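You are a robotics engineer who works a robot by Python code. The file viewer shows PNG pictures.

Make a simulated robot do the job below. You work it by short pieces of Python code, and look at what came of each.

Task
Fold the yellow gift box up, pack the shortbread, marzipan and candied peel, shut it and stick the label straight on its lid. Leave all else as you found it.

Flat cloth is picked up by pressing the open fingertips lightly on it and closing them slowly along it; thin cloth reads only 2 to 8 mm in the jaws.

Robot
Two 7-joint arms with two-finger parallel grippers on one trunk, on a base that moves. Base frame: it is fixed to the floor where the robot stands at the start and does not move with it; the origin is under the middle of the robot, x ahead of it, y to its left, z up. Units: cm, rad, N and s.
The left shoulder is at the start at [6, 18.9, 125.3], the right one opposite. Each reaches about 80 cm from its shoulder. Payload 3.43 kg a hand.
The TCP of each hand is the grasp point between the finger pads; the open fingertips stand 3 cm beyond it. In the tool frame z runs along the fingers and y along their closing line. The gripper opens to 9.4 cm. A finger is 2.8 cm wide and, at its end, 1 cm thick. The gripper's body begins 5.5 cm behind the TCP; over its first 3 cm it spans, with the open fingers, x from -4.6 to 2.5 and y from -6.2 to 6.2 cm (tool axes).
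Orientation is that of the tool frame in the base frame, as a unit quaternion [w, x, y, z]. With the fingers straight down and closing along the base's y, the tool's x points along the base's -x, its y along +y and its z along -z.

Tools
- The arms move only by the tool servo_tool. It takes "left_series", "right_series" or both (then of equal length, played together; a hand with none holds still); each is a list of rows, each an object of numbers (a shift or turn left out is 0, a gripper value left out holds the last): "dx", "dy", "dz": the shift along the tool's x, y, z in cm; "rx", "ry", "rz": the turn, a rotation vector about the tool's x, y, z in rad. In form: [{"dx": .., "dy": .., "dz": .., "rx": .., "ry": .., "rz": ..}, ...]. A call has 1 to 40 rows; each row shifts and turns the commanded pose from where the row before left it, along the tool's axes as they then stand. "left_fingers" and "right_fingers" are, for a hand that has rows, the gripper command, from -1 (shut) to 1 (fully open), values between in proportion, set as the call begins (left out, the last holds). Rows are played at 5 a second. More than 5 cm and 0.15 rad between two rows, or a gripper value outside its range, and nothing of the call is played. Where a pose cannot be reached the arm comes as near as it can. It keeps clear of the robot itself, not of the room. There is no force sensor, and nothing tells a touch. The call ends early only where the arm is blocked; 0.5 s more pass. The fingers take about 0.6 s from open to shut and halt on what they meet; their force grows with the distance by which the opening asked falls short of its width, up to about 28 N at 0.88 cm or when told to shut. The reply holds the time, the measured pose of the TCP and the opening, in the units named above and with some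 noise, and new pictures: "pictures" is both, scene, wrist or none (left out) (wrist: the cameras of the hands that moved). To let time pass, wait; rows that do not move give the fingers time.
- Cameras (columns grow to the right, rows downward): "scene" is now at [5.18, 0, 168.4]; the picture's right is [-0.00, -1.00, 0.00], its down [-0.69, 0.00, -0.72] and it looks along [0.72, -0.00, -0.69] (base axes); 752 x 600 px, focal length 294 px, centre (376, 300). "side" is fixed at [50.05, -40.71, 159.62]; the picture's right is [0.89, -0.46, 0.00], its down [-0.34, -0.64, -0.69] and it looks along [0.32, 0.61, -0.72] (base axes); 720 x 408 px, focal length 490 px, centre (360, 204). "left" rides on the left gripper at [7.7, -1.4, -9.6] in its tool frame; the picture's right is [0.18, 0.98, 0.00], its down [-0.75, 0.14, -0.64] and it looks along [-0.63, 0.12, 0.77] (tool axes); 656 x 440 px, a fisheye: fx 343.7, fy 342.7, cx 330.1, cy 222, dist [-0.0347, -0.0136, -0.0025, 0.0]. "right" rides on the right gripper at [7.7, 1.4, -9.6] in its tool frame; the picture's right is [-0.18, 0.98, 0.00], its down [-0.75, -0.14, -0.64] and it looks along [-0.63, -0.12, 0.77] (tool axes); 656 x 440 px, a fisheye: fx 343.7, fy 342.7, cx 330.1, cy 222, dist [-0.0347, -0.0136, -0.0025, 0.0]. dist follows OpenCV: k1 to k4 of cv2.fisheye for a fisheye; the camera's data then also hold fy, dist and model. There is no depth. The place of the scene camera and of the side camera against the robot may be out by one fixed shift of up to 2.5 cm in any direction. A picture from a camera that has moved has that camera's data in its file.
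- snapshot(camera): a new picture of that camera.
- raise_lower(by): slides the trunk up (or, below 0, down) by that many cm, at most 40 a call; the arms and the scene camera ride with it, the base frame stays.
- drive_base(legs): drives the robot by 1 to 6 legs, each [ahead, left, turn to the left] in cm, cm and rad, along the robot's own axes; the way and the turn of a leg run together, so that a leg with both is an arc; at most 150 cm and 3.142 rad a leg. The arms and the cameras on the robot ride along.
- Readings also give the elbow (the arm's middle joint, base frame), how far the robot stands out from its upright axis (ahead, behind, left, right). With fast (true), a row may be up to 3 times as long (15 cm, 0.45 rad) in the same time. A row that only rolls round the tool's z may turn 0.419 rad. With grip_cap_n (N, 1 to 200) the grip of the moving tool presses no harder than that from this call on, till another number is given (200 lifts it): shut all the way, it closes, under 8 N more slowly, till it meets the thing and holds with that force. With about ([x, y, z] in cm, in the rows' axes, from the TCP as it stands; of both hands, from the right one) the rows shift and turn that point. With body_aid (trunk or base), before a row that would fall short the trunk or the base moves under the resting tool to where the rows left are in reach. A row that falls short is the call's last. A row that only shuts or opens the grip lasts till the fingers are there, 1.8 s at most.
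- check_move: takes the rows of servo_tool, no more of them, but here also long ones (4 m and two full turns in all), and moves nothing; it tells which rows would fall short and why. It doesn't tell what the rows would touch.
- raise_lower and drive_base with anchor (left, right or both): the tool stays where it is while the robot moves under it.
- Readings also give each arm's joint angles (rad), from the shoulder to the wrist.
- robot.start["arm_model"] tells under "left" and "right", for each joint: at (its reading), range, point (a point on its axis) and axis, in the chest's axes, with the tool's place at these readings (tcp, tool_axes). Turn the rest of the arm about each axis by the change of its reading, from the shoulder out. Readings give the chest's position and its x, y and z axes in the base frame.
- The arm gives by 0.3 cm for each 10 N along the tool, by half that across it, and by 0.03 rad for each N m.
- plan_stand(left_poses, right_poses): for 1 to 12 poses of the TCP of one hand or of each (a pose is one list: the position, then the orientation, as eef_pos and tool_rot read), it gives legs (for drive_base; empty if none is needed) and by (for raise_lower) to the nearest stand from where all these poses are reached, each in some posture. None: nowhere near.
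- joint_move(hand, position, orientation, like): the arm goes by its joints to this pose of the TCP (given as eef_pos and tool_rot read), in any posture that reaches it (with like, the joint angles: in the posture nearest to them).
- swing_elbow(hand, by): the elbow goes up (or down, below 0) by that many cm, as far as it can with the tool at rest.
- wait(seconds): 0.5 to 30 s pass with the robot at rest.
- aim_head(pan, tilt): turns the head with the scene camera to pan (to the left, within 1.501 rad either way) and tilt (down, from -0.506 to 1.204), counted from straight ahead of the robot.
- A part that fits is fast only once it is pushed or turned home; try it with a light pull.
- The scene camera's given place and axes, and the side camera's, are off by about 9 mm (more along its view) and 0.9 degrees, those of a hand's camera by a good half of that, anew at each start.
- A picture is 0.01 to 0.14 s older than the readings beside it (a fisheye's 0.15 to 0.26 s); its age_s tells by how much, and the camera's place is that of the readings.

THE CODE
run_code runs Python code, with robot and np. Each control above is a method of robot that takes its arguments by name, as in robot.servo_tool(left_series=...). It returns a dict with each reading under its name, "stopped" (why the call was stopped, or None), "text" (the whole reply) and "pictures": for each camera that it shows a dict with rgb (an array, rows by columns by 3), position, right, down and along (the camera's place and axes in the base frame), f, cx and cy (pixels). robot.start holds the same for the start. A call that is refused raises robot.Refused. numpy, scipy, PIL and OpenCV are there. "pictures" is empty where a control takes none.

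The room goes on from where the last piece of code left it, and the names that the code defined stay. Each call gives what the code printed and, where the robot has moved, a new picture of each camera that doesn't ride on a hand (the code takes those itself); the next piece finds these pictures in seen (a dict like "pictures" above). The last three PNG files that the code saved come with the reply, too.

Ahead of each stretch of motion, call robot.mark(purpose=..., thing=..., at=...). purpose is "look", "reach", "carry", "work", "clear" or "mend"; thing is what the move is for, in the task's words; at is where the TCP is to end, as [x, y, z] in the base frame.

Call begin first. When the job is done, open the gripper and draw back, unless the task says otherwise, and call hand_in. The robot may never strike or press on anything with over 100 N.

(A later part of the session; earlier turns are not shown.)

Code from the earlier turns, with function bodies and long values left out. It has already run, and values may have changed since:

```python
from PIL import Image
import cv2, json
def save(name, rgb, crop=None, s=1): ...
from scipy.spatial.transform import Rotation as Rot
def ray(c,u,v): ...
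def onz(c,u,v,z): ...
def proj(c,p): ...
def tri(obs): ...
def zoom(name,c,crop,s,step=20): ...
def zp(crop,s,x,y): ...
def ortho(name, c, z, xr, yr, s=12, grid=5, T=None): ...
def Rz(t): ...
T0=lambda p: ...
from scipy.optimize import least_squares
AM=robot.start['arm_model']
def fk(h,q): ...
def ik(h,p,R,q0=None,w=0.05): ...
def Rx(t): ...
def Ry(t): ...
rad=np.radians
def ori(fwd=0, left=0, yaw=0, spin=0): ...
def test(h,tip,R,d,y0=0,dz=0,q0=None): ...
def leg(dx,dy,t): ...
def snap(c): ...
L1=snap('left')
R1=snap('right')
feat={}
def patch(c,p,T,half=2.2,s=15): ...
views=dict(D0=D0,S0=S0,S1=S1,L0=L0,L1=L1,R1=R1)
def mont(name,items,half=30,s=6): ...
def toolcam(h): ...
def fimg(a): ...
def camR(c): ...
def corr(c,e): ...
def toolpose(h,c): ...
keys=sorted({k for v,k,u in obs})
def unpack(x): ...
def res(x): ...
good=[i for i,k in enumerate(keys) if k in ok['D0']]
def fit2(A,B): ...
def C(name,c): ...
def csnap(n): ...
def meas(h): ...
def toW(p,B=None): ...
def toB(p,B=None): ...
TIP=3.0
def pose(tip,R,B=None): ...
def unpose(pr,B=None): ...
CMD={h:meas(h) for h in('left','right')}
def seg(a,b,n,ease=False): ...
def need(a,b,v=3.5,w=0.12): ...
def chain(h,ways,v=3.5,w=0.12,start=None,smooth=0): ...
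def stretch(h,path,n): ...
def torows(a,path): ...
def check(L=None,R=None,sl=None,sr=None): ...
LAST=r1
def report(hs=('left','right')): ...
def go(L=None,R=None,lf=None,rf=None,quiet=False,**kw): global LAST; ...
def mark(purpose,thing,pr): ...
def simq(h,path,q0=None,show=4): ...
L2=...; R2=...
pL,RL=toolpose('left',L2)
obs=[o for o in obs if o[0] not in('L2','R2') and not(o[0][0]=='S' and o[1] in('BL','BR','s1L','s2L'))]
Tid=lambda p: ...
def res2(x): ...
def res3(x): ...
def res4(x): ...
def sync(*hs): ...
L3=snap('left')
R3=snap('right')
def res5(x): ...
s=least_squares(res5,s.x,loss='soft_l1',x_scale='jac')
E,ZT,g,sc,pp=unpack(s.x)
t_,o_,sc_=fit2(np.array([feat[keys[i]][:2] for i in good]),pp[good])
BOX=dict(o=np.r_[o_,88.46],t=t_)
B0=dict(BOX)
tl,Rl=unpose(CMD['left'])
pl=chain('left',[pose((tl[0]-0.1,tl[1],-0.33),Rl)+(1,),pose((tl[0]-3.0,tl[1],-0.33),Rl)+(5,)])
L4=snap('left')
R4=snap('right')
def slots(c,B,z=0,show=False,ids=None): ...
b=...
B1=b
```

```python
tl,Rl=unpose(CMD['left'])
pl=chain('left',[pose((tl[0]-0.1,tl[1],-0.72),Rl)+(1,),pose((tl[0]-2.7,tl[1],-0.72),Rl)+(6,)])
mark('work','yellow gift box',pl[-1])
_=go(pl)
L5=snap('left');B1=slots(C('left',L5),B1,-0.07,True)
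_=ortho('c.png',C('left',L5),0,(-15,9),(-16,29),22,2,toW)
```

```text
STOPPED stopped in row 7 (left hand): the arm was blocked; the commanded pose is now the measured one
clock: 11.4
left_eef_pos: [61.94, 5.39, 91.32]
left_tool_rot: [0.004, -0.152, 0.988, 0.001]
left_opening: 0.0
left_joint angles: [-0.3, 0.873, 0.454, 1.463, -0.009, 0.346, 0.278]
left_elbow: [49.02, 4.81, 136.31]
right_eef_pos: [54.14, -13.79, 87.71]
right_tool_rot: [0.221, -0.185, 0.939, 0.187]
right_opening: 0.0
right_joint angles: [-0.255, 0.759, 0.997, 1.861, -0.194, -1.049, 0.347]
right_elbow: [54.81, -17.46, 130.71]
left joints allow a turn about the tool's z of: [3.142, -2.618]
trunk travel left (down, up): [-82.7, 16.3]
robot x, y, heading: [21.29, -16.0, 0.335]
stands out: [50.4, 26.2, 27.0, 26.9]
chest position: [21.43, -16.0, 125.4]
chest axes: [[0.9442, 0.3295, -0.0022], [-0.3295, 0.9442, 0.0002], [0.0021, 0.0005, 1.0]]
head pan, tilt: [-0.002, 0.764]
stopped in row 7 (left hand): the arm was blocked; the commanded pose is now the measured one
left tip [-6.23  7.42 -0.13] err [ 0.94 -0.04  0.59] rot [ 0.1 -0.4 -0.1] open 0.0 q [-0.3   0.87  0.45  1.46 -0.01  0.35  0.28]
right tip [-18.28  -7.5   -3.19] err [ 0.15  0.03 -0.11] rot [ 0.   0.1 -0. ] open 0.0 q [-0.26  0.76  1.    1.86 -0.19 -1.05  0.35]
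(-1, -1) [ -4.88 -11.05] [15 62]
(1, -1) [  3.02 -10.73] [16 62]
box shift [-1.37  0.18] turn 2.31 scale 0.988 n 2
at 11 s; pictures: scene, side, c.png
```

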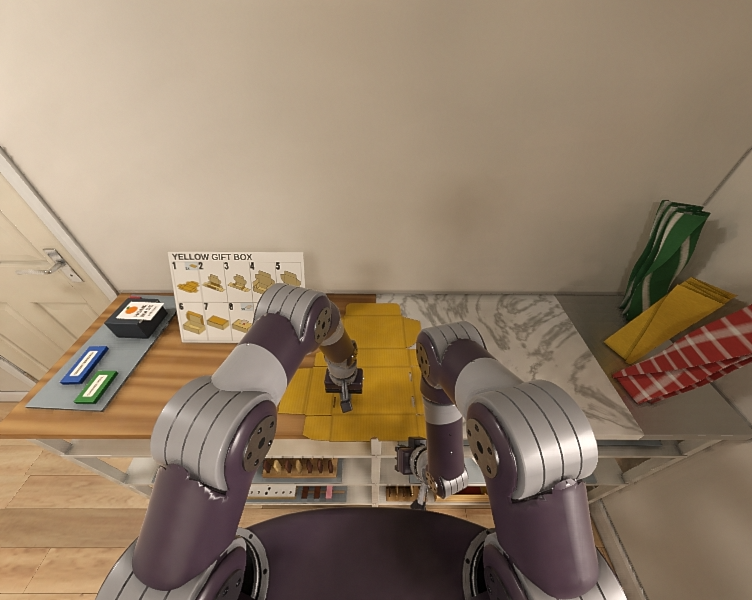

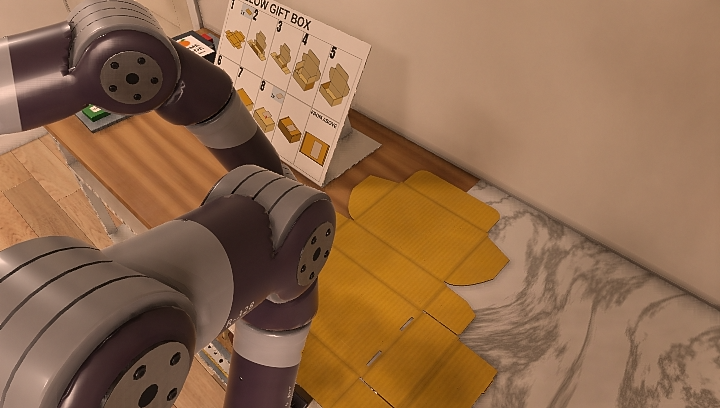

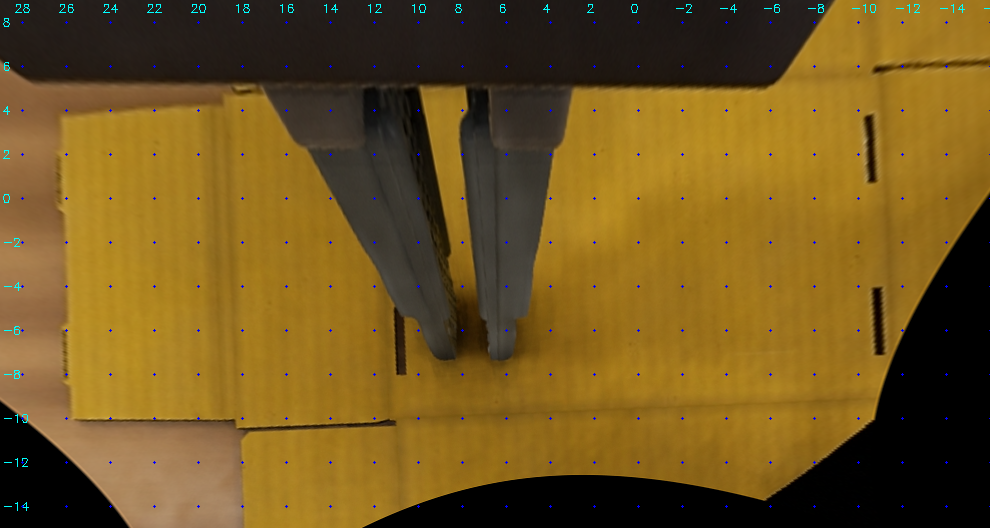

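```python
L6=snap('left');R6=snap('right')
save('a.png',L5['rgb'],None,1.2);save('b.png',L6['rgb'],None,1.2);save('c.png',R6['rgb'],None,1.5)
print(L5['age_s'],L6['age_s']);report()
```

```text
0.201 0.201
left tip [-6.23  7.42 -0.13] err [ 0.94 -0.04  0.59] rot [ 0.1 -0.4 -0.1] open 0.0 q [-0.3   0.87  0.45  1.46 -0.01  0.35  0.28]
right tip [-18.28  -7.5   -3.19] err [ 0.15  0.03 -0.11] rot [ 0.   0.1 -0. ] open 0.0 q [-0.26  0.76  1.    1.86 -0.19 -1.05  0.35]
at 11 s; pictures: a.png, b.png, c.png
```

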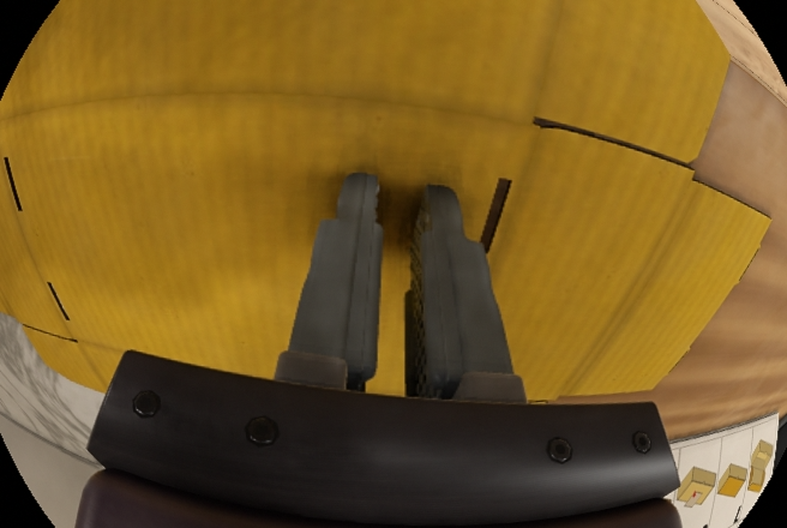

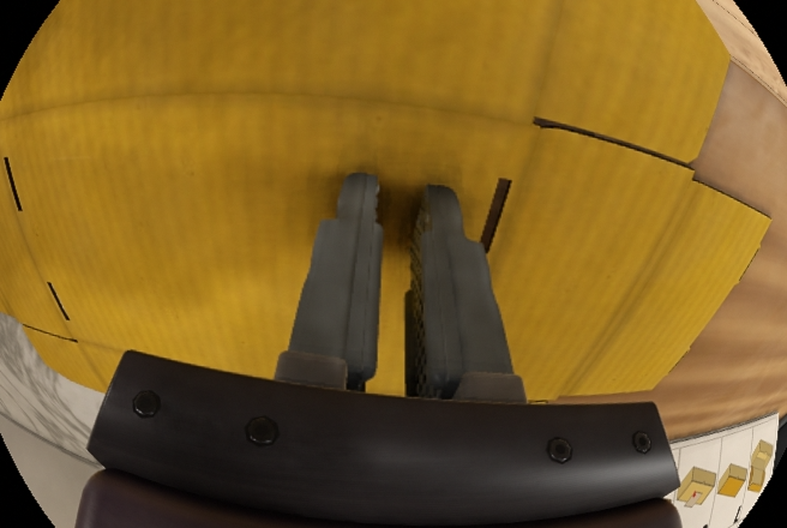

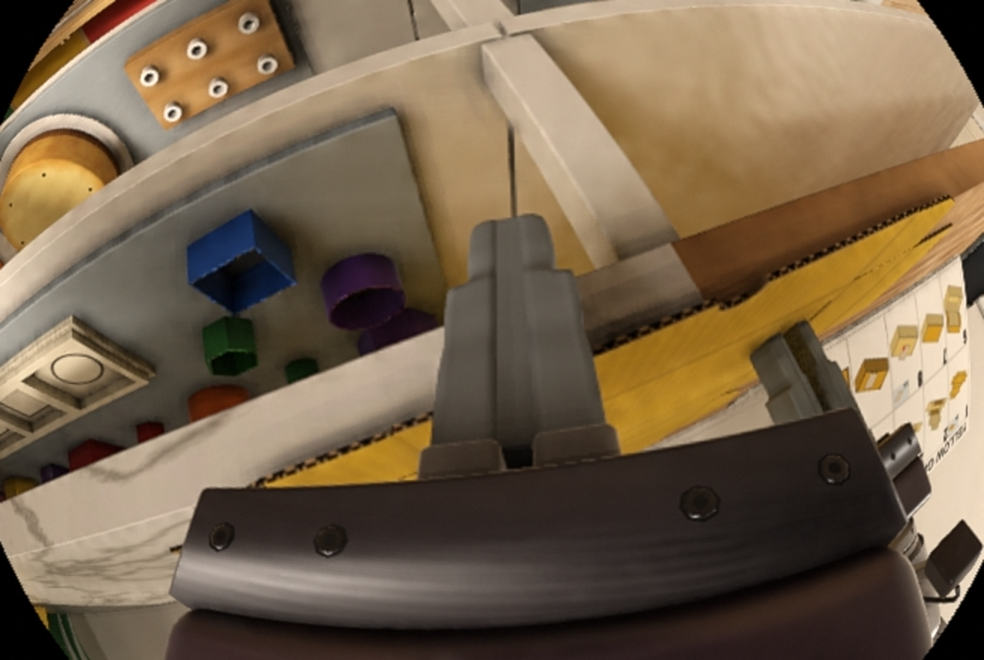

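```python
B1=dict(o=toW([-2.0,0.1,0],B0),t=B0['t']+rad(2.4));BOX=B1
sync('left','right')
tl,Rl=unpose(CMD['left']);print(tl)
def wallpose(th,s_,beta=29,lam=18,y=-7.3,gap=0):
    b=rad(beta);t=rad(th);n=np.array([np.cos(b),0,np.sin(b)]);d=np.array([np.sin(b),0,-np.cos(b)])
    cr=np.array([-7.6,y,0]);w=np.array([-np.cos(t),0,np.sin(t)]);out=np.array([-np.sin(t),0,-np.cos(t)])
    if th<=90-beta: F=cr+7.05*w+0.15*out+s_*d
    else: F=cr+(7.05-s_-.3)*w+0.15*out-.3*d
    return pose(F-(1.4+gap)*n,ori(beta,lam))
pl=chain('left',[pose((tl[0]+.3,7.5,0.9),ori())+(1,),pose((-0.6,7.5,0.9),ori())+(2,),pose((-0.2,7.5,0.2),ori())+(1,),pose((-0.2,7.5,-0.35),ori())+(2,)])
pr=chain('right',[wallpose(-3,1.2,gap=0.15)+(5,)])
print(unpose(pr[-1])[0])
mark('reach','yellow gift box',pr[-1])
_=go(pl,pr,lf=-1)
L7=snap('left');R7=snap('right');slots(C('left',L7),B1,-0.07,True)
save('b.png',L7['rgb'],None,1.2);save('c.png',R7['rgb'],None,1.5)
```

```text
[-3.91711228  7.49099593 -0.12550247]
[-15.40637683  -7.3         -2.31976148]
left tip [-0.38  7.4  -0.09] err [-0.18 -0.1   0.26] rot [ 0.2 -0.4  0.1] open 0.0 q [-0.28  0.97  0.38  1.32 -0.    0.46  0.29]
right tip [-15.5   -7.27  -2.23] err [-0.09  0.03  0.09] rot [-0.  -0.1  0.1] open 0.0 q [-0.19  0.73  0.97  1.87 -0.27 -1.    0.3 ]
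(-1, 1) [-3.9  10.92] [11 65]
(1, -1) [  4.25 -11.03] [15 65]
box shift [ 0.18 -0.06] turn 0.52 scale 0.994 n 2
at 13 s; pictures: scene, side, b.png, c.png
```

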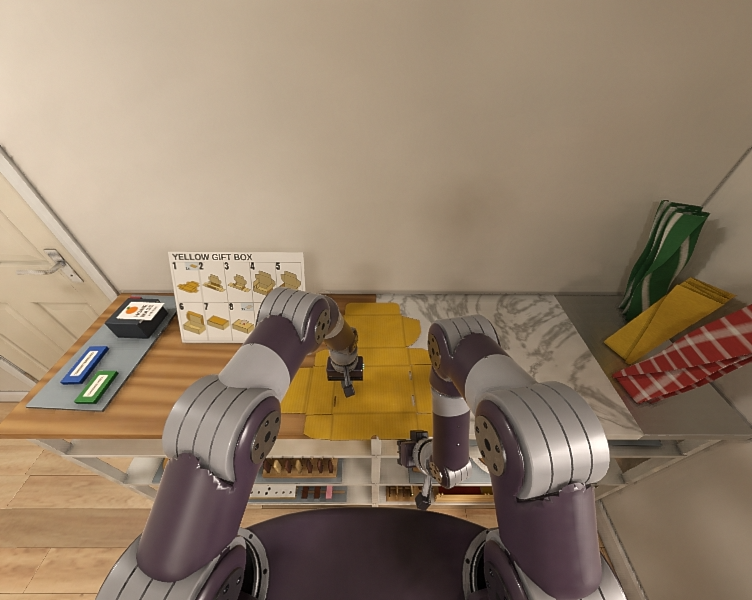

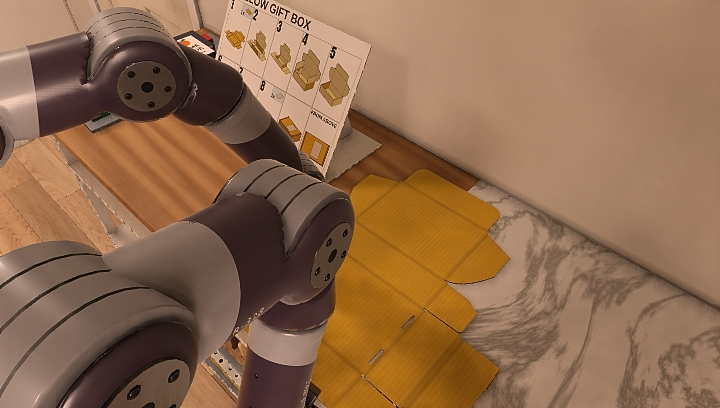

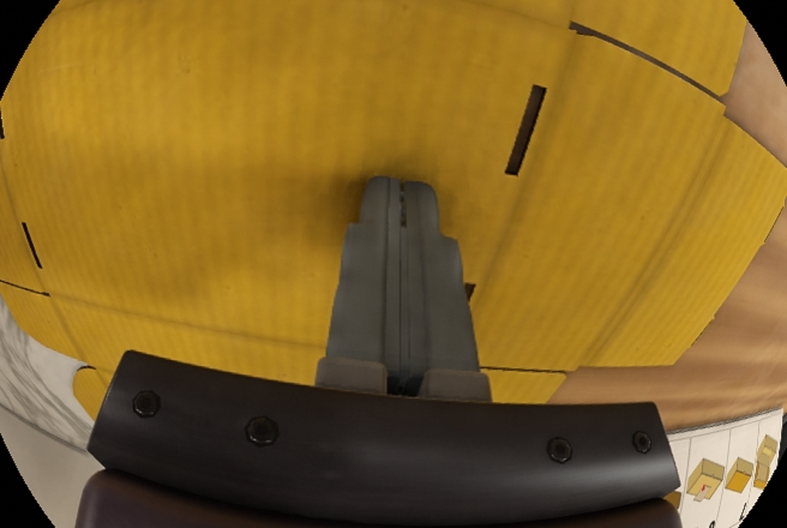

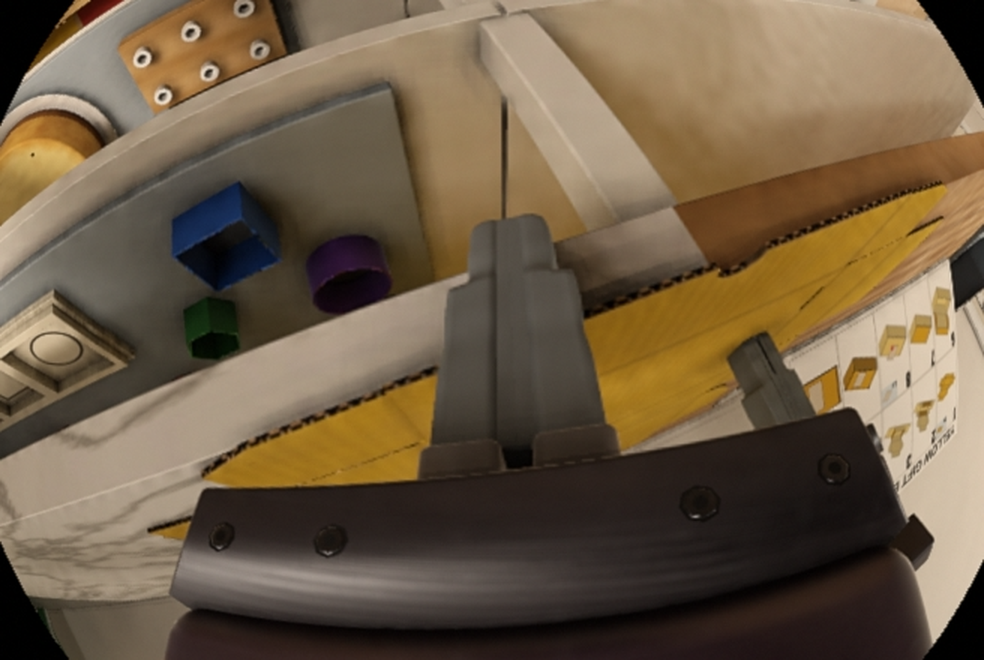

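```python
B1=dict(o=toW([0.15,-0.05,0],B1),t=B1['t']+rad(0.3));BOX=B1
ths=[0,4,9,16,24,33,42,52,61,70,80,90,100,110,118]
pr=[wallpose(t,np.interp(t,[0,9,24,42,61],[1.25,1.3,1.5,1.8,1.9])) for t in ths]
print([unpose(p)[0].round(1) for p in pr[::2]])
if 'every row' in check(R=pr):
    mark('work','yellow gift box',pr[-1])
    _=go(R=pr)
    L8=snap('left');R8=snap('right')
    save('b.png',L8['rgb'],None,1.2);save('c.png',R8['rgb'],None,1.5)
```

```text
[array([-15.3,  -7.3,  -1.9]), array([-15.2,  -7.3,  -0.9]), array([-14.6,  -7.3,   0.7]), array([-13.3,  -7.3,   2.4]), array([-11.5,  -7.3,   3.8]), array([-10. ,  -7.3,   4.3]), array([-8.3, -7.3,  4.4]), array([-6.8, -7.3,  3.9])]
every row is in reach
left tip [-0.38  7.5  -0.03] err [-0.07 -0.05  0.32] rot [-0.1 -0.4 -0. ] open 0.0 q [-0.28  0.97  0.38  1.32 -0.    0.46  0.29]
right tip [-6.91 -7.35  4.08] err [-0.08 -0.05  0.14] rot [ 0.  -0.  -0.2] open 0.0 q [-0.12  0.58  0.73  1.91 -0.43 -0.66  0.45]
at 17 s; pictures: scene, side, b.png, c.png
```

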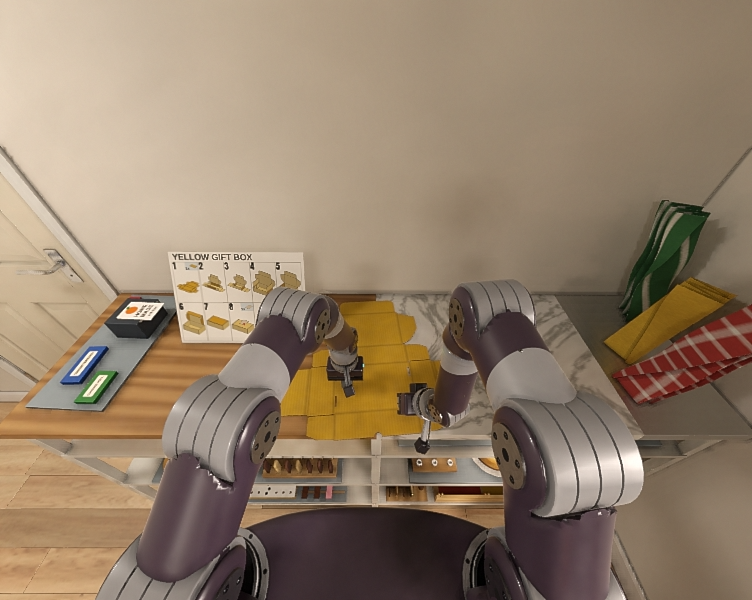

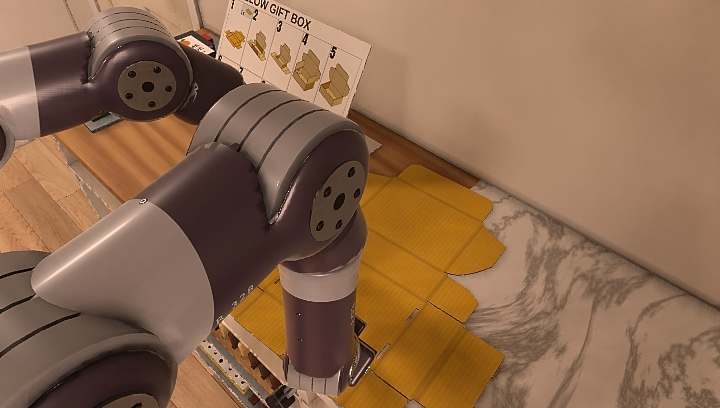

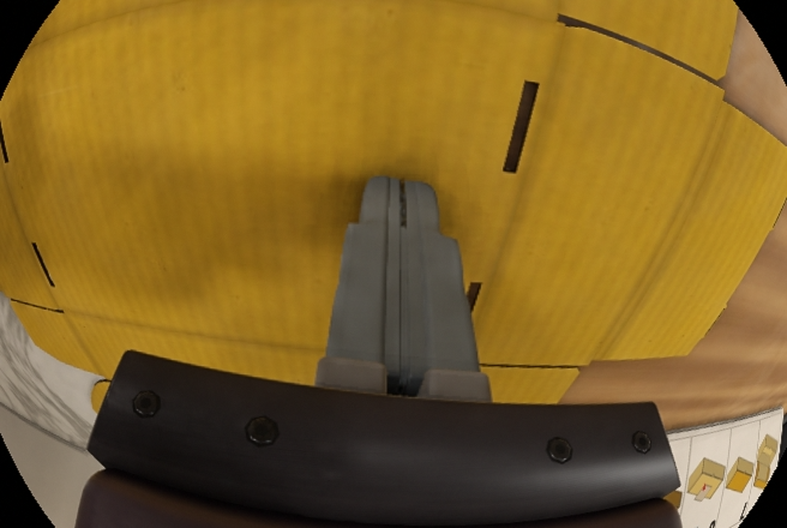

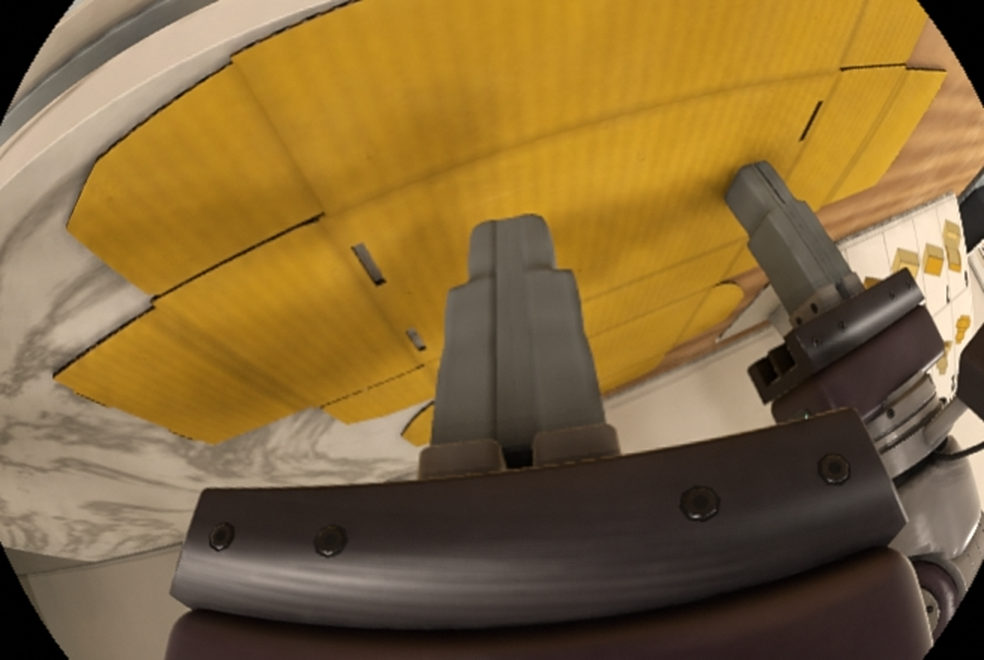

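```python
a=slots(C('left',L8),B1,-0.07,True);b=slots(C('right',R8),B1,-0.07,True);c=slots(C('side',seen['side']),B1,-0.07,True)
BT=dict(o=toW([-15.15,0,0],B0),t=B0['t']+rad(2.0))  # table frame: origin on its front edge
_=ortho('a.png',C('left',L8),0,(-13,13),(-16,29),22,2,toW)
_=ortho('b.png',C('right',R8),0,(-18,10),(-28,20),22,2,toW)
_=ortho('c.png',C('scene',seen['scene']),0,(-20,10),(-28,30),16,2,toW)
```

```text
(-1, 1) [-3.92 10.87] [13 64]
slots found 1 [array([-3.925     , 10.86595601])]
(-1, 1) [-4.08 10.61] [13 62]
(-1, -1) [ -2.48 -11.5 ] [14 60]
(1, -1) [  5.52 -10.88] [13 60]
box shift [ 0.72 -0.14] turn 4.19 scale 1.0 n 3
slots found 0 []
at 17 s; pictures: a.png, b.png, c.png
```

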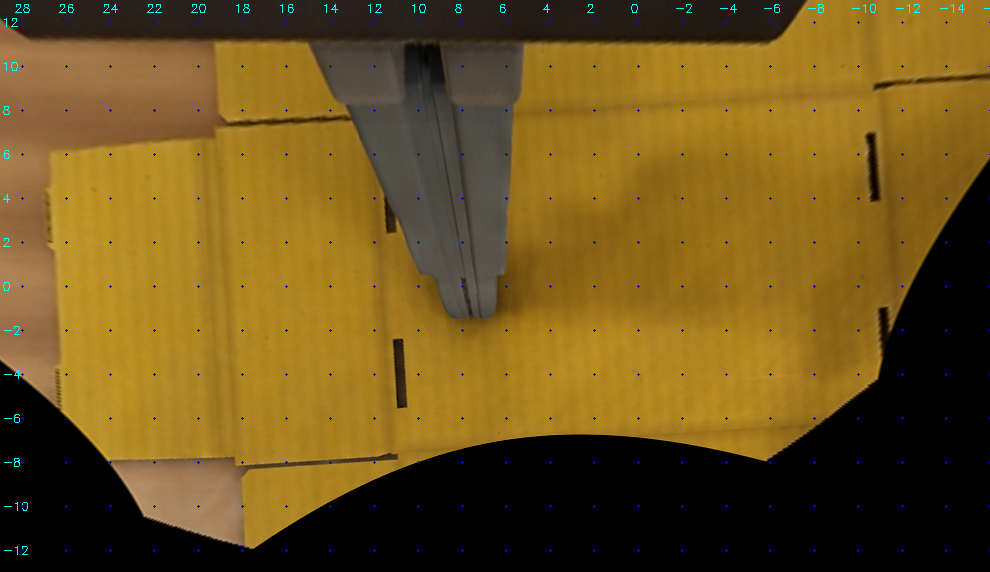

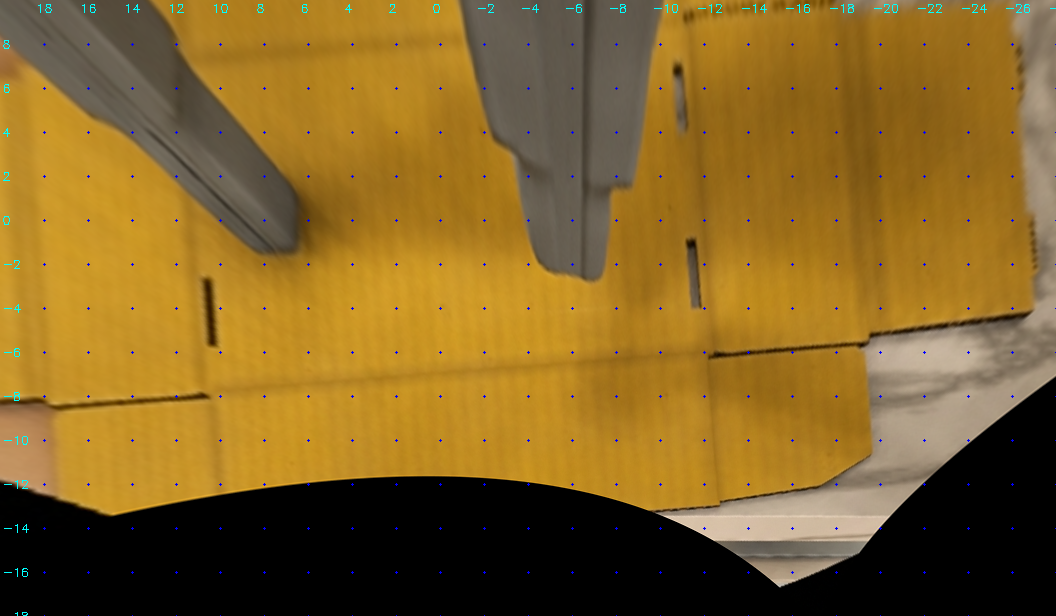

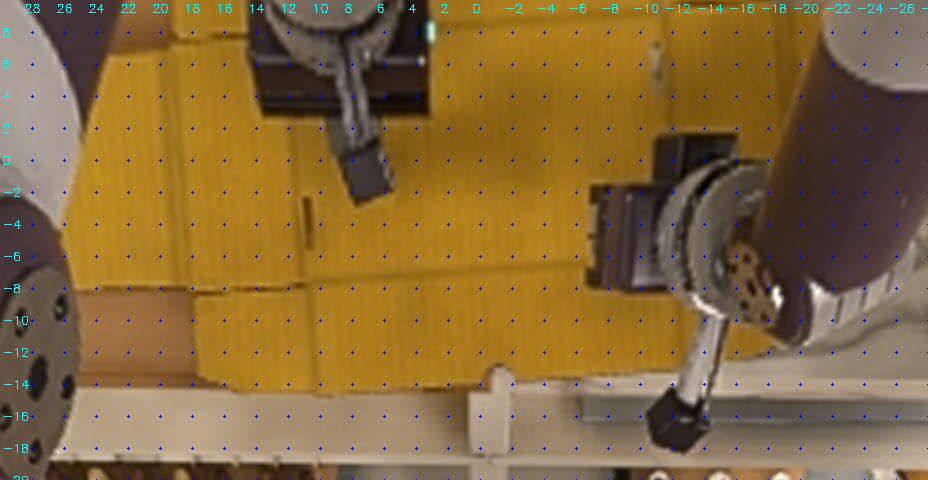

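```python
B2=dict(o=toW([0.78,-0.1,0],B1),t=B1['t']+rad(4.0));BOX=B2
pL8,RL8=toolpose('left',L8);pL7,RL7=toolpose('left',L7);pL3,RL3=toolpose('left',L3)
it=[]
for Rr,(p_,R_) in((R8,(pL8,RL8)),(R7,(pL7,RL7)),(R3,(pL3,RL3)),(R2,(pL,RL))):
    c=C('right',Rr);d=dict(Rr);a=np.array(Rr['rgb']).copy()
    uv=np.array([proj(c,p_+R_@[x,y,3]) for x,y in((1.4,1.15),(1.4,-1.15),(-1.4,-1.15))]);m=uv.mean(0)
    u0,v0=int(m[0])-22,int(m[1])-18;im=cv2.resize(a[v0:v0+44,u0:u0+44],None,fx=7,fy=7,interpolation=cv2.INTER_CUBIC)
    for q in uv: cv2.circle(im,(int((q[0]-u0+.5)*7),int((q[1]-v0+.5)*7)),3,(255,0,0),-1)
    it.append(im)
Image.fromarray(np.hstack(it)).save('a.png')
zoom('b.png',R8,(470,90,640,290),5,10)
```

```text
at 17 s; pictures: a.png, b.png
```

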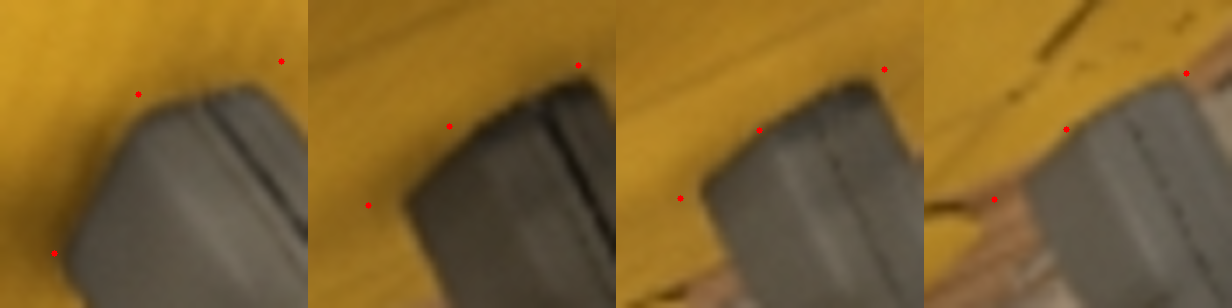

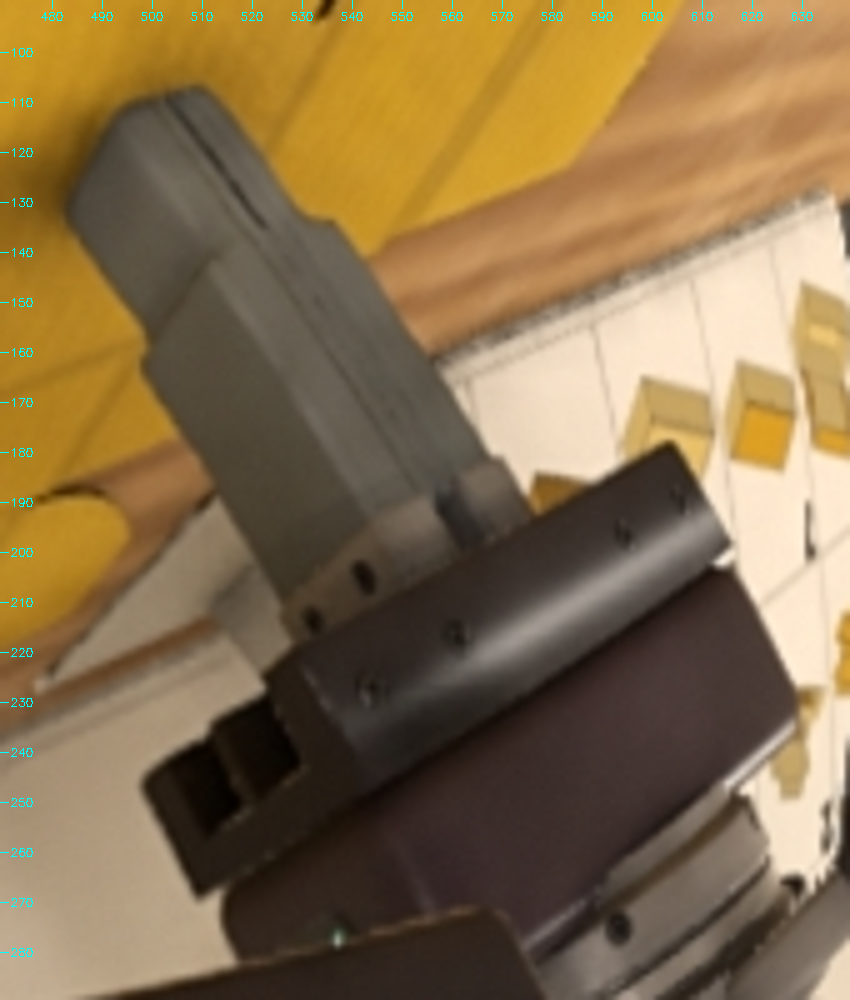

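```python
obs_all=list(obs)
obs=[o for o in obs_all if not(o[0]=='R2' and o[1] not in('ecL','ecR')) and not(o[0]=='L2' and o[1]=='FL')]
def res6(x):
    E_,z,g,sc,pp_=unpack(x);o=res5(x);o[-8]=(x[27]-2.9)/.2
    c=corr(R8,E_['right']);e=[]
    for q,u in zip(([sc[0],-sc[1],sc[2]],[sc[3],-sc[4],sc[5]],[sc[3],sc[4],sc[5]],[sc[0],sc[1],sc[2]]),((543.8,227.5),(561,216.3),(594.3,196),(606,189.5))): e+=list((proj(c,pL8+RL8@q)-u)/1.0)
    e+=list((proj(c,pL8+RL8@[g[0],0,g[2]])-[503,108.3])/1.5)
    return np.r_[o,e]
s=least_squares(res6,s.x,loss='soft_l1',x_scale='jac')
E6,z6,g6,sc6,pp6=unpack(s.x)
print({k:v.round(3) for k,v in E6.items()},z6,g6,sc6,np.median(abs(s.fun)));print(s.fun[2*len(obs):].round(1))
print(fit2(np.array([feat[keys[i]][:2] for i in good]),pp6[good]),B0)
```

```text
{'side': array([ 6.900e-01,  1.197e+00, -6.170e-01, -1.000e-03,  1.000e-03,
        0.000e+00]), 'scene': array([ 0.66 ,  1.73 ,  0.696,  0.009,  0.006, -0.011]), 'left': array([ 0.073, -0.227,  1.061, -0.003, -0.006,  0.006]), 'right': array([-0.498,  0.108,  0.837,  0.007,  0.002,  0.005])} 88.34332007710067 [1.32296917 4.65110083 2.7755542 ] [ 2.17618556  3.91635096 -6.30689242  2.19367713  2.13719492 -6.3157091 ] 0.546407157971223
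[ 0.2 -0.4  0.1  0.3  0.3 -0.6  0.5  0.2 -1.1  0.5 -0.1  0.2  0.  -0.8
 -0.2 -1.3  0.2 -0.8  1.1 -0.5 -1.1  1.  -1.3 -0.8 -1.  -0.7 -1.5  0.7
 -1.4 -3.2  0.   0.1  0.5 -0.1  0.3  0.1 -0.4  0.1 -1.7  0.4  0.8  1.1
  0.3  0.8  0.5  0.9 -0.5 -0.1  0.1  0.   0.5  1.3  0.5  0.9  0.6 -1.1
 -0.5 -0.1 -0.6  1.9  1.1 -1.8 -1.2  0.2  4.7 -3.9  0.5 -0.1  0.6  1.2
  0.4  1.2 -0.5  0.6  1.4  0.8]
(np.float64(0.30546571338617223), array([70.17476462,  0.12965088]), np.float64(1.007141828729601)) {'o': array([70.28857399,  0.1875107 , 88.46      ]), 't': np.float64(0.3069073505257642)}
at 17 s; pictures: none, as the robot has not moved
```

```python
E=E6;ZV=-0.15
BT=dict(o=toW([-15.25,0,0],B0),t=B0['t']+rad(1.9))
bc=toB(B2['o'],BT);print('box in T',bc.round(2),np.degrees(B2['t']-BT['t']))
eL=toB(toW([7.25,23,0],B2),BT);eR=toB(toW([7.25,-23,0],B2),BT);print(eL,eR)
BOX=BT
be=33;OP=ori(be,0);cx=1.4*np.cos(rad(be));cz=1.4*np.sin(rad(be))
yL=bc[1]+23;yR=bc[1]-23
tl=unpose(CMD['left'])[0]
pl=chain('left',[pose(tl+[0,0,2.0],ori())+(1,),pose((tl[0]+5,14,4),ori(18,3)),pose((eL[0]+cx+1.6,yL,3),OP),pose((eL[0]+cx+1.4,yL,cz+0.25),OP)+(2,)],smooth=1)
pr=chain('right',[pose((eR[0]-4,-17,4.5),ori(35,8)),pose((eR[0]+cx+1.6,yR,3),OP),pose((eR[0]+cx+1.4,yR,cz+0.25),OP)+(2,)],smooth=1)
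n=max(len(pl),len(pr));pl=stretch('left',pl,n);pr=stretch('right',pr,n)
simq('left',pl,show=2);simq('right',pr,show=3)
t=check(pl+[pose((11.3+cx,yL,cz),OP)],pr+[pose((11.3+cx,yR,cz),OP)])
```

```text
box in T [14.18 -0.48  0.  ] 4.800000000000001
[19.47776451 23.04885017  0.        ] [ 23.32694531 -22.78982136   0.        ]
1 [-0.24  0.89  0.4   1.38 -0.09  0.39  0.33] 0.0 0.0 dq 0.07 wrist [ 49.   8. -11.]
3 [-0.17  0.76  0.57  1.37 -0.43  0.21  0.58] 0.0 0.0 dq 0.20 wrist [ 47.  12. -11.]
5 [-0.05  0.58  0.98  1.09 -0.7   0.08  0.74] 0.0 0.0 dq 0.21 wrist [ 46.  17. -12.]
6 [ 0.02  0.66  0.86  1.2   0.06 -0.09 -0.07] 0.0 0.0 dq 0.81 wrist [ 46.  20. -13.]
7 [ 0.07  0.71  0.8   1.23 -0.18 -0.17  0.12] 0.0 0.0 dq 0.23 wrist [ 46.  22. -14.]
9 [ 0.08  0.77  0.81  1.2  -0.21 -0.22  0.13] 0.0 0.0 dq 0.02 wrist [ 45.  22. -16.]
2 [-0.01  0.67  0.64  1.73 -0.44 -0.51  0.39] 0.0 0.0 dq 0.06 wrist [ 38. -19. -13.]
5 [ 0.07  0.81  0.53  1.51 -0.44 -0.32  0.35] 0.0 0.0 dq 0.08 wrist [ 45. -22. -14.]
8 [ 0.11  0.98  0.43  1.29 -0.43 -0.15  0.33] 0.0 0.0 dq 0.05 wrist [ 50. -24. -15.]
9 [ 0.11  1.    0.45  1.26 -0.4  -0.16  0.3 ] 0.0 0.0 dq 0.03 wrist [ 49. -24. -16.]
every row is in reach
at 17 s; pictures: scene, side
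```

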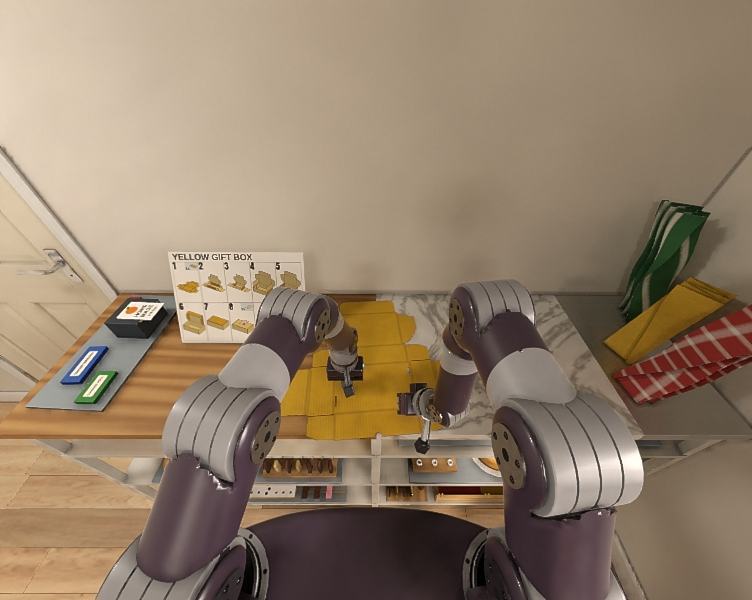

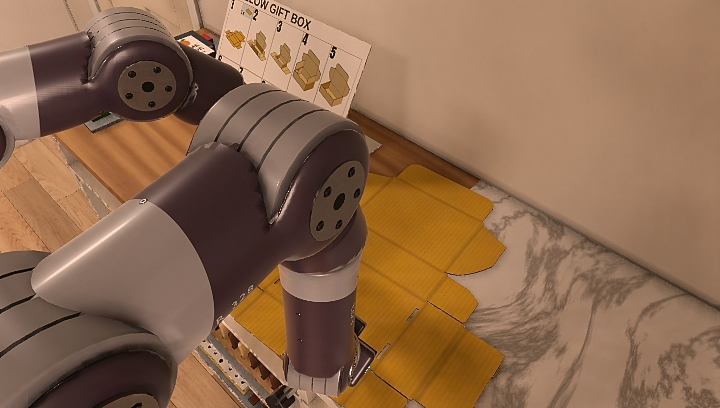

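```python
def shoulder(h):
    return np.array(LAST['chest position'])+np.array(LAST['chest axes']).T@np.array(AM[h]['point'][1])
def inplane(h,path,wts):
    out=[];sh=shoulder(h)
    for (p,R),w in zip(path,wts):
        tip=p+TIP*R[:,2];d=tip-sh;nrm=np.array([-d[1],d[0],0]);nrm/=np.linalg.norm(nrm)
        z=R[:,2];z2=z-w*(z@nrm)*nrm;z2/=np.linalg.norm(z2)
        R2=Rot.from_rotvec(np.cross(z,z2)).as_matrix()@R;out.append((tip-TIP*R2[:,2],R2))
    return out
pl=inplane('left',pl,[1,1,1,1,1,1,1,.7,.3,0])
simq('left',pl,show=3)
if 'every row' in check(pl,pr):
    mark('mend','yellow gift box',pl[-1])
    _=go(pl,pr)
    L9=snap('left');R9=snap('right')
    save('b.png',L9['rgb'],None,1.2);save('c.png',R9['rgb'],None,1.2)
```

```text
2 [-0.17  0.84  0.43  1.42  0.    0.28  0.18] 0.0 0.0 dq 0.11 wrist [ 48.  11. -11.]
5 [-0.02  0.79  0.51  1.47 -0.01 -0.07  0.03] 0.0 0.0 dq 0.11 wrist [ 46.  18. -12.]
8 [ 0.08  0.87  0.54  1.42 -0.12 -0.27  0.05] 0.0 0.0 dq 0.08 wrist [ 46.  22. -15.]
9 [ 0.08  0.89  0.54  1.41 -0.16 -0.28  0.08] 0.0 0.0 dq 0.04 wrist [ 45.  22. -16.]
every row is in reach
left tip [21.97 22.54  1.12] err [-0.08  0.02  0.11] rot [-0.1 -0.2 -0.1] open 0.0 q [ 0.09  0.87  0.57  1.41 -0.16 -0.3   0.08]
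right tip [ 25.71 -23.37   1.16] err [-0.2   0.11  0.14] rot [0.1 0.1 0.1] open 0.0 q [ 0.11  0.98  0.47  1.27 -0.4  -0.17  0.3 ]
at 19 s; pictures: scene, side, b.png, c.png
```

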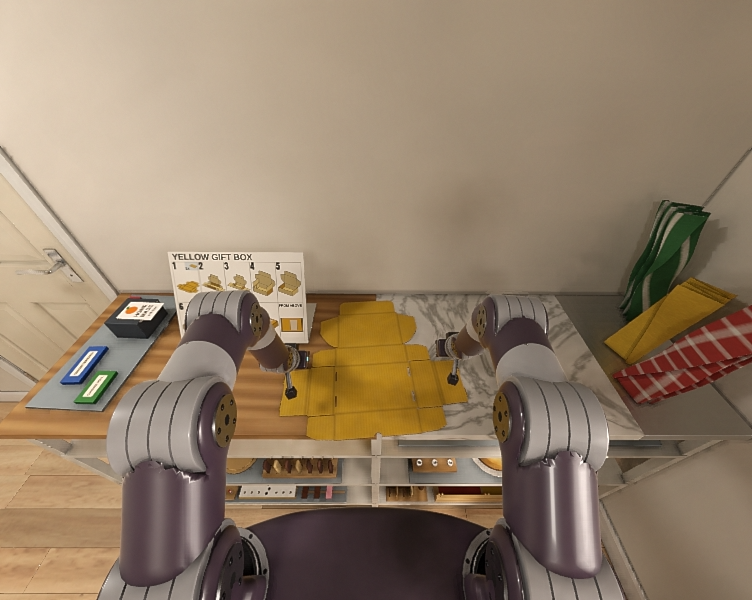

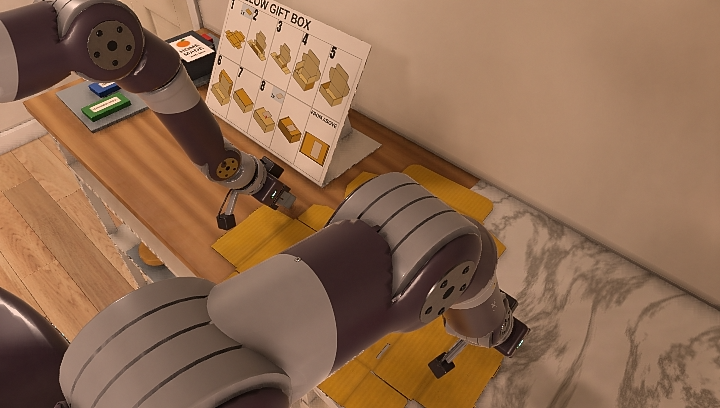

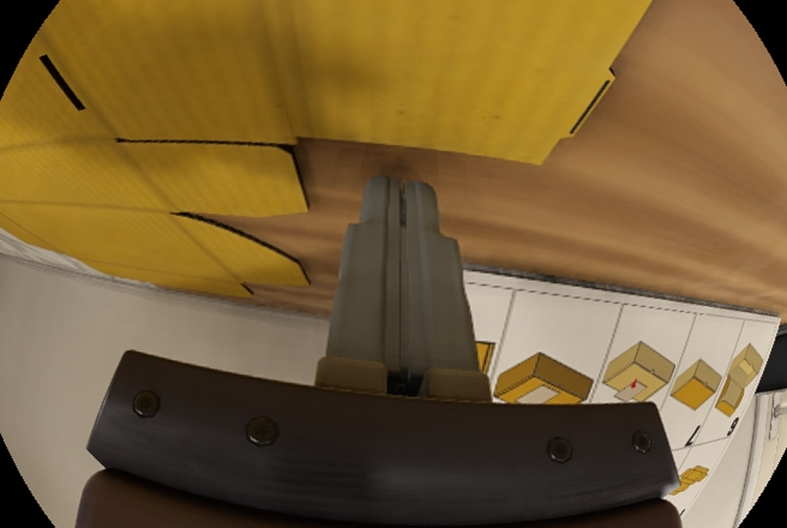

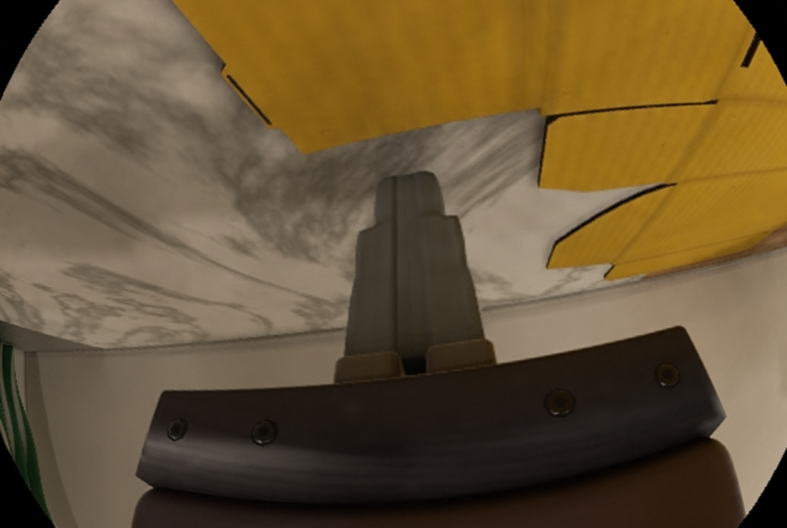

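```python
sync('left','right')
zc=cz-0.42
pl=chain('left',[pose((eL[0]+cx+0.9,yL,zc),OP)+(2,)]);pr=chain('right',[pose((eR[0]+cx+0.9,yR,zc),OP)+(2,)])
mark('reach','yellow gift box',pl[-1])
_=go(pl,pr)
```

```text
left tip [21.71 22.51  0.4 ] err [ 0.16 -0.01  0.05] rot [-0.2 -0.3  0. ] open 0.0 q [ 0.09  0.89  0.58  1.4  -0.15 -0.32  0.08]
right tip [ 25.58 -23.43   0.45] err [0.18 0.05 0.11] rot [0.1 0.1 0.1] open 0.0 q [ 0.12  1.    0.48  1.26 -0.39 -0.18  0.28]
at 20 s; pictures: scene, side
```

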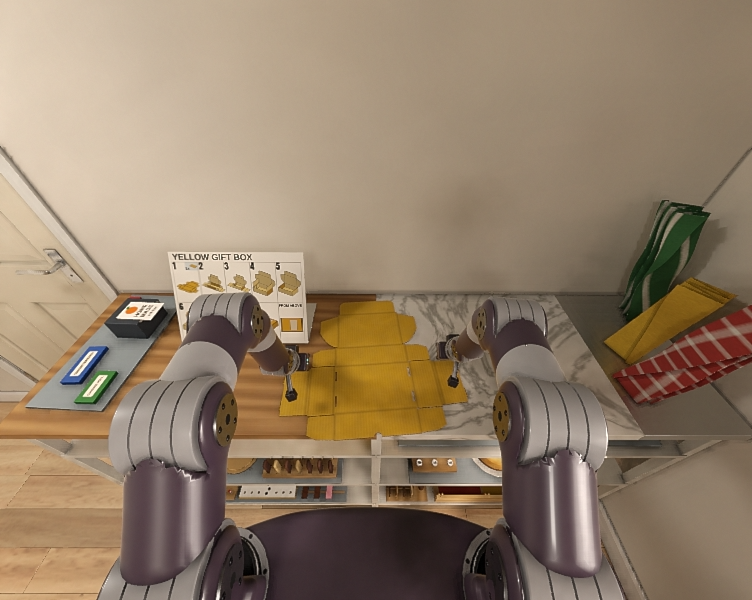

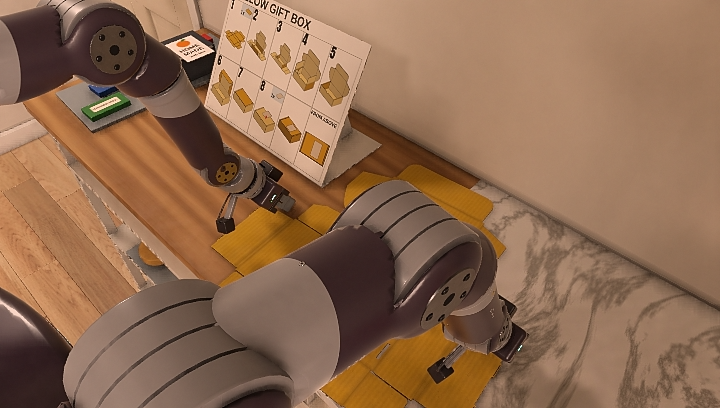

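```python
zc=0.24
xe=11.35+cx
def lerp(a,b,u): return a+(b-a)*u
xl0=eL[0]+cx+.9;xr0=eR[0]+cx+.9
pl=chain('left',[pose((xl0-.5,yL,zc),OP)+(1,),pose((lerp(xl0,xe,.4),yL,zc),OP)+(4,)]);pr=chain('right',[pose((xr0-.5,yR,zc),OP)+(1,),pose((lerp(xr0,xe,.4),yR,zc),OP)+(4,)])
mark('work','yellow gift box',pl[-1])
_=go(pl,pr)
L9=snap('left');R9=snap('right')
save('b.png',np.hstack([L9['rgb'],R9['rgb']]))
```

```text
left tip [18.07 22.62  0.4 ] err [0.13 0.1  0.16] rot [-0.1 -0.8  0. ] open 0.0 q [ 0.09  0.81  0.66  1.52 -0.12 -0.44  0.04]
right tip [ 20.5  -23.52   0.37] err [ 0.25 -0.04  0.13] rot [-0.  -0.4  0. ] open 0.0 q [ 0.13  0.84  0.65  1.39 -0.24 -0.33  0.11]
at 22 s; pictures: scene, side, b.png
```

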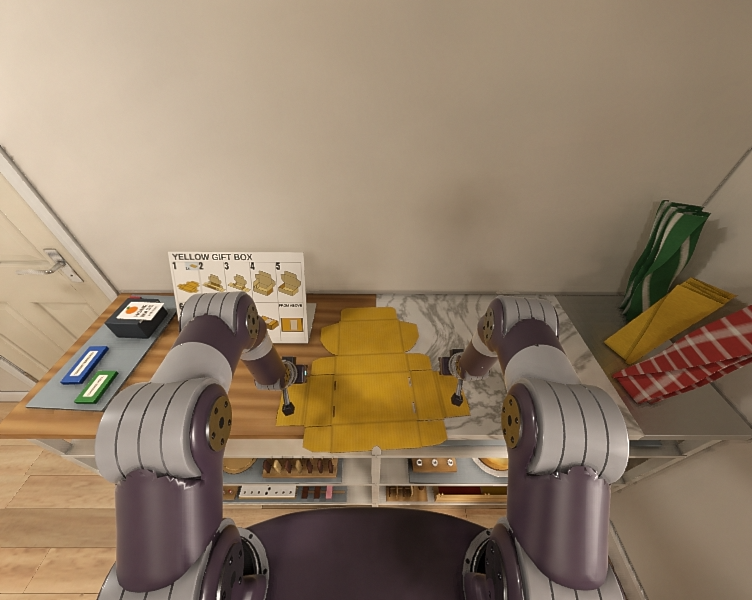

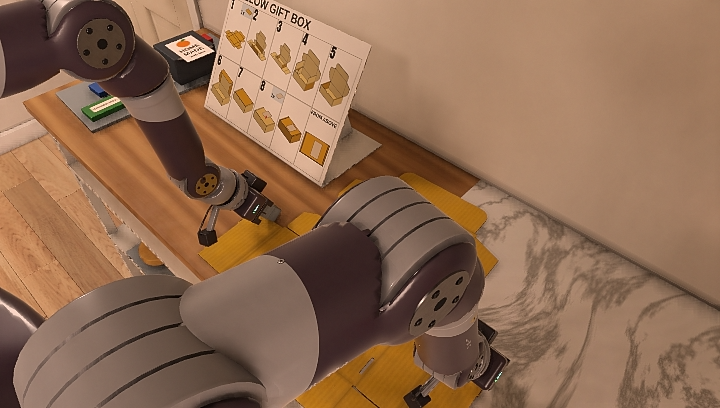

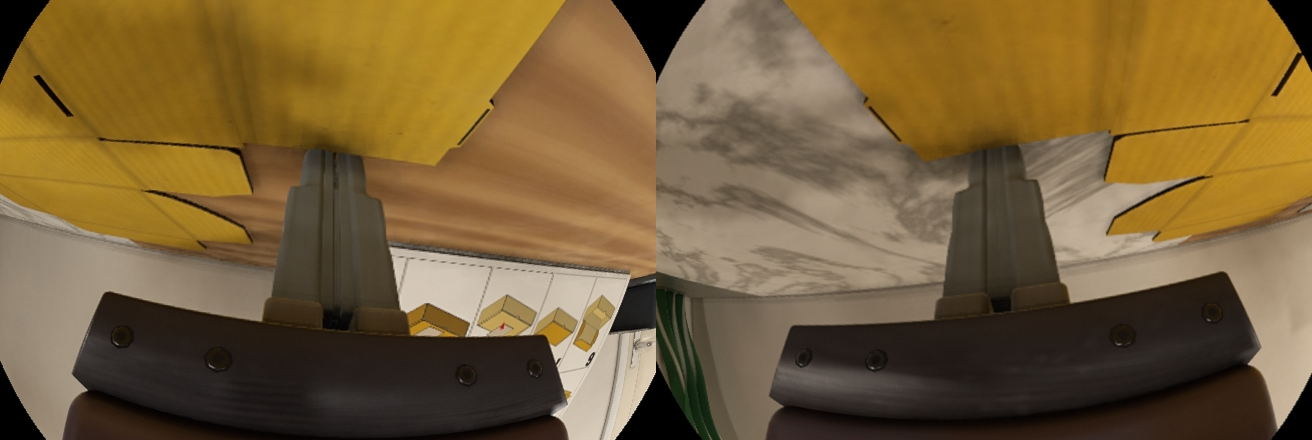

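```python
pl=chain('left',[pose((xe-0.1,yL,zc),OP)+(7,)]);pr=chain('right',[pose((xe-0.15,yR,zc),OP)+(7,)])
mark('work','yellow gift box',pl[-1])
_=go(pl,pr)
L10=snap('left');R10=snap('right');S10=snap('scene')
save('b.png',np.hstack([L10['rgb'],R10['rgb']]))
_=ortho('a.png',C('scene',S10),ZV,(-14,42),(-29,29),16,2,toW)
for nm,c in(('left',L10),('right',R10)):
    Bg=dict(o=toW([4.1,-0.3,0],BT),t=BT['t']);slots(C(nm,c),Bg,ZV,True)
slots(C('side',snap('side')),Bg,ZV,True)
```

```text
left tip [12.44 22.49  0.42] err [ 0.02 -0.03  0.18] rot [-0.1 -0.4 -0. ] open 0.0 q [ 0.11  0.71  0.77  1.67 -0.11 -0.59  0.  ]
right tip [ 12.67 -23.45   0.34] err [0.29 0.02 0.1 ] rot [-0.  -0.6  0. ] open 0.0 q [ 0.17  0.69  0.82  1.61 -0.18 -0.56  0.01]
(1, 1) [ 4.22 11.32] [13 66]
slots found 1 [array([ 4.225     , 11.32269294])]
(1, -1) [  4.15 -10.96] [11 63]
slots found 1 [array([  4.15      , -10.96056452])]
(-1, -1) [ -3.82 -10.84] [15 66]
slots found 1 [array([ -3.825   , -10.838166])]
at 23 s; pictures: scene, side, b.png, a.png
```

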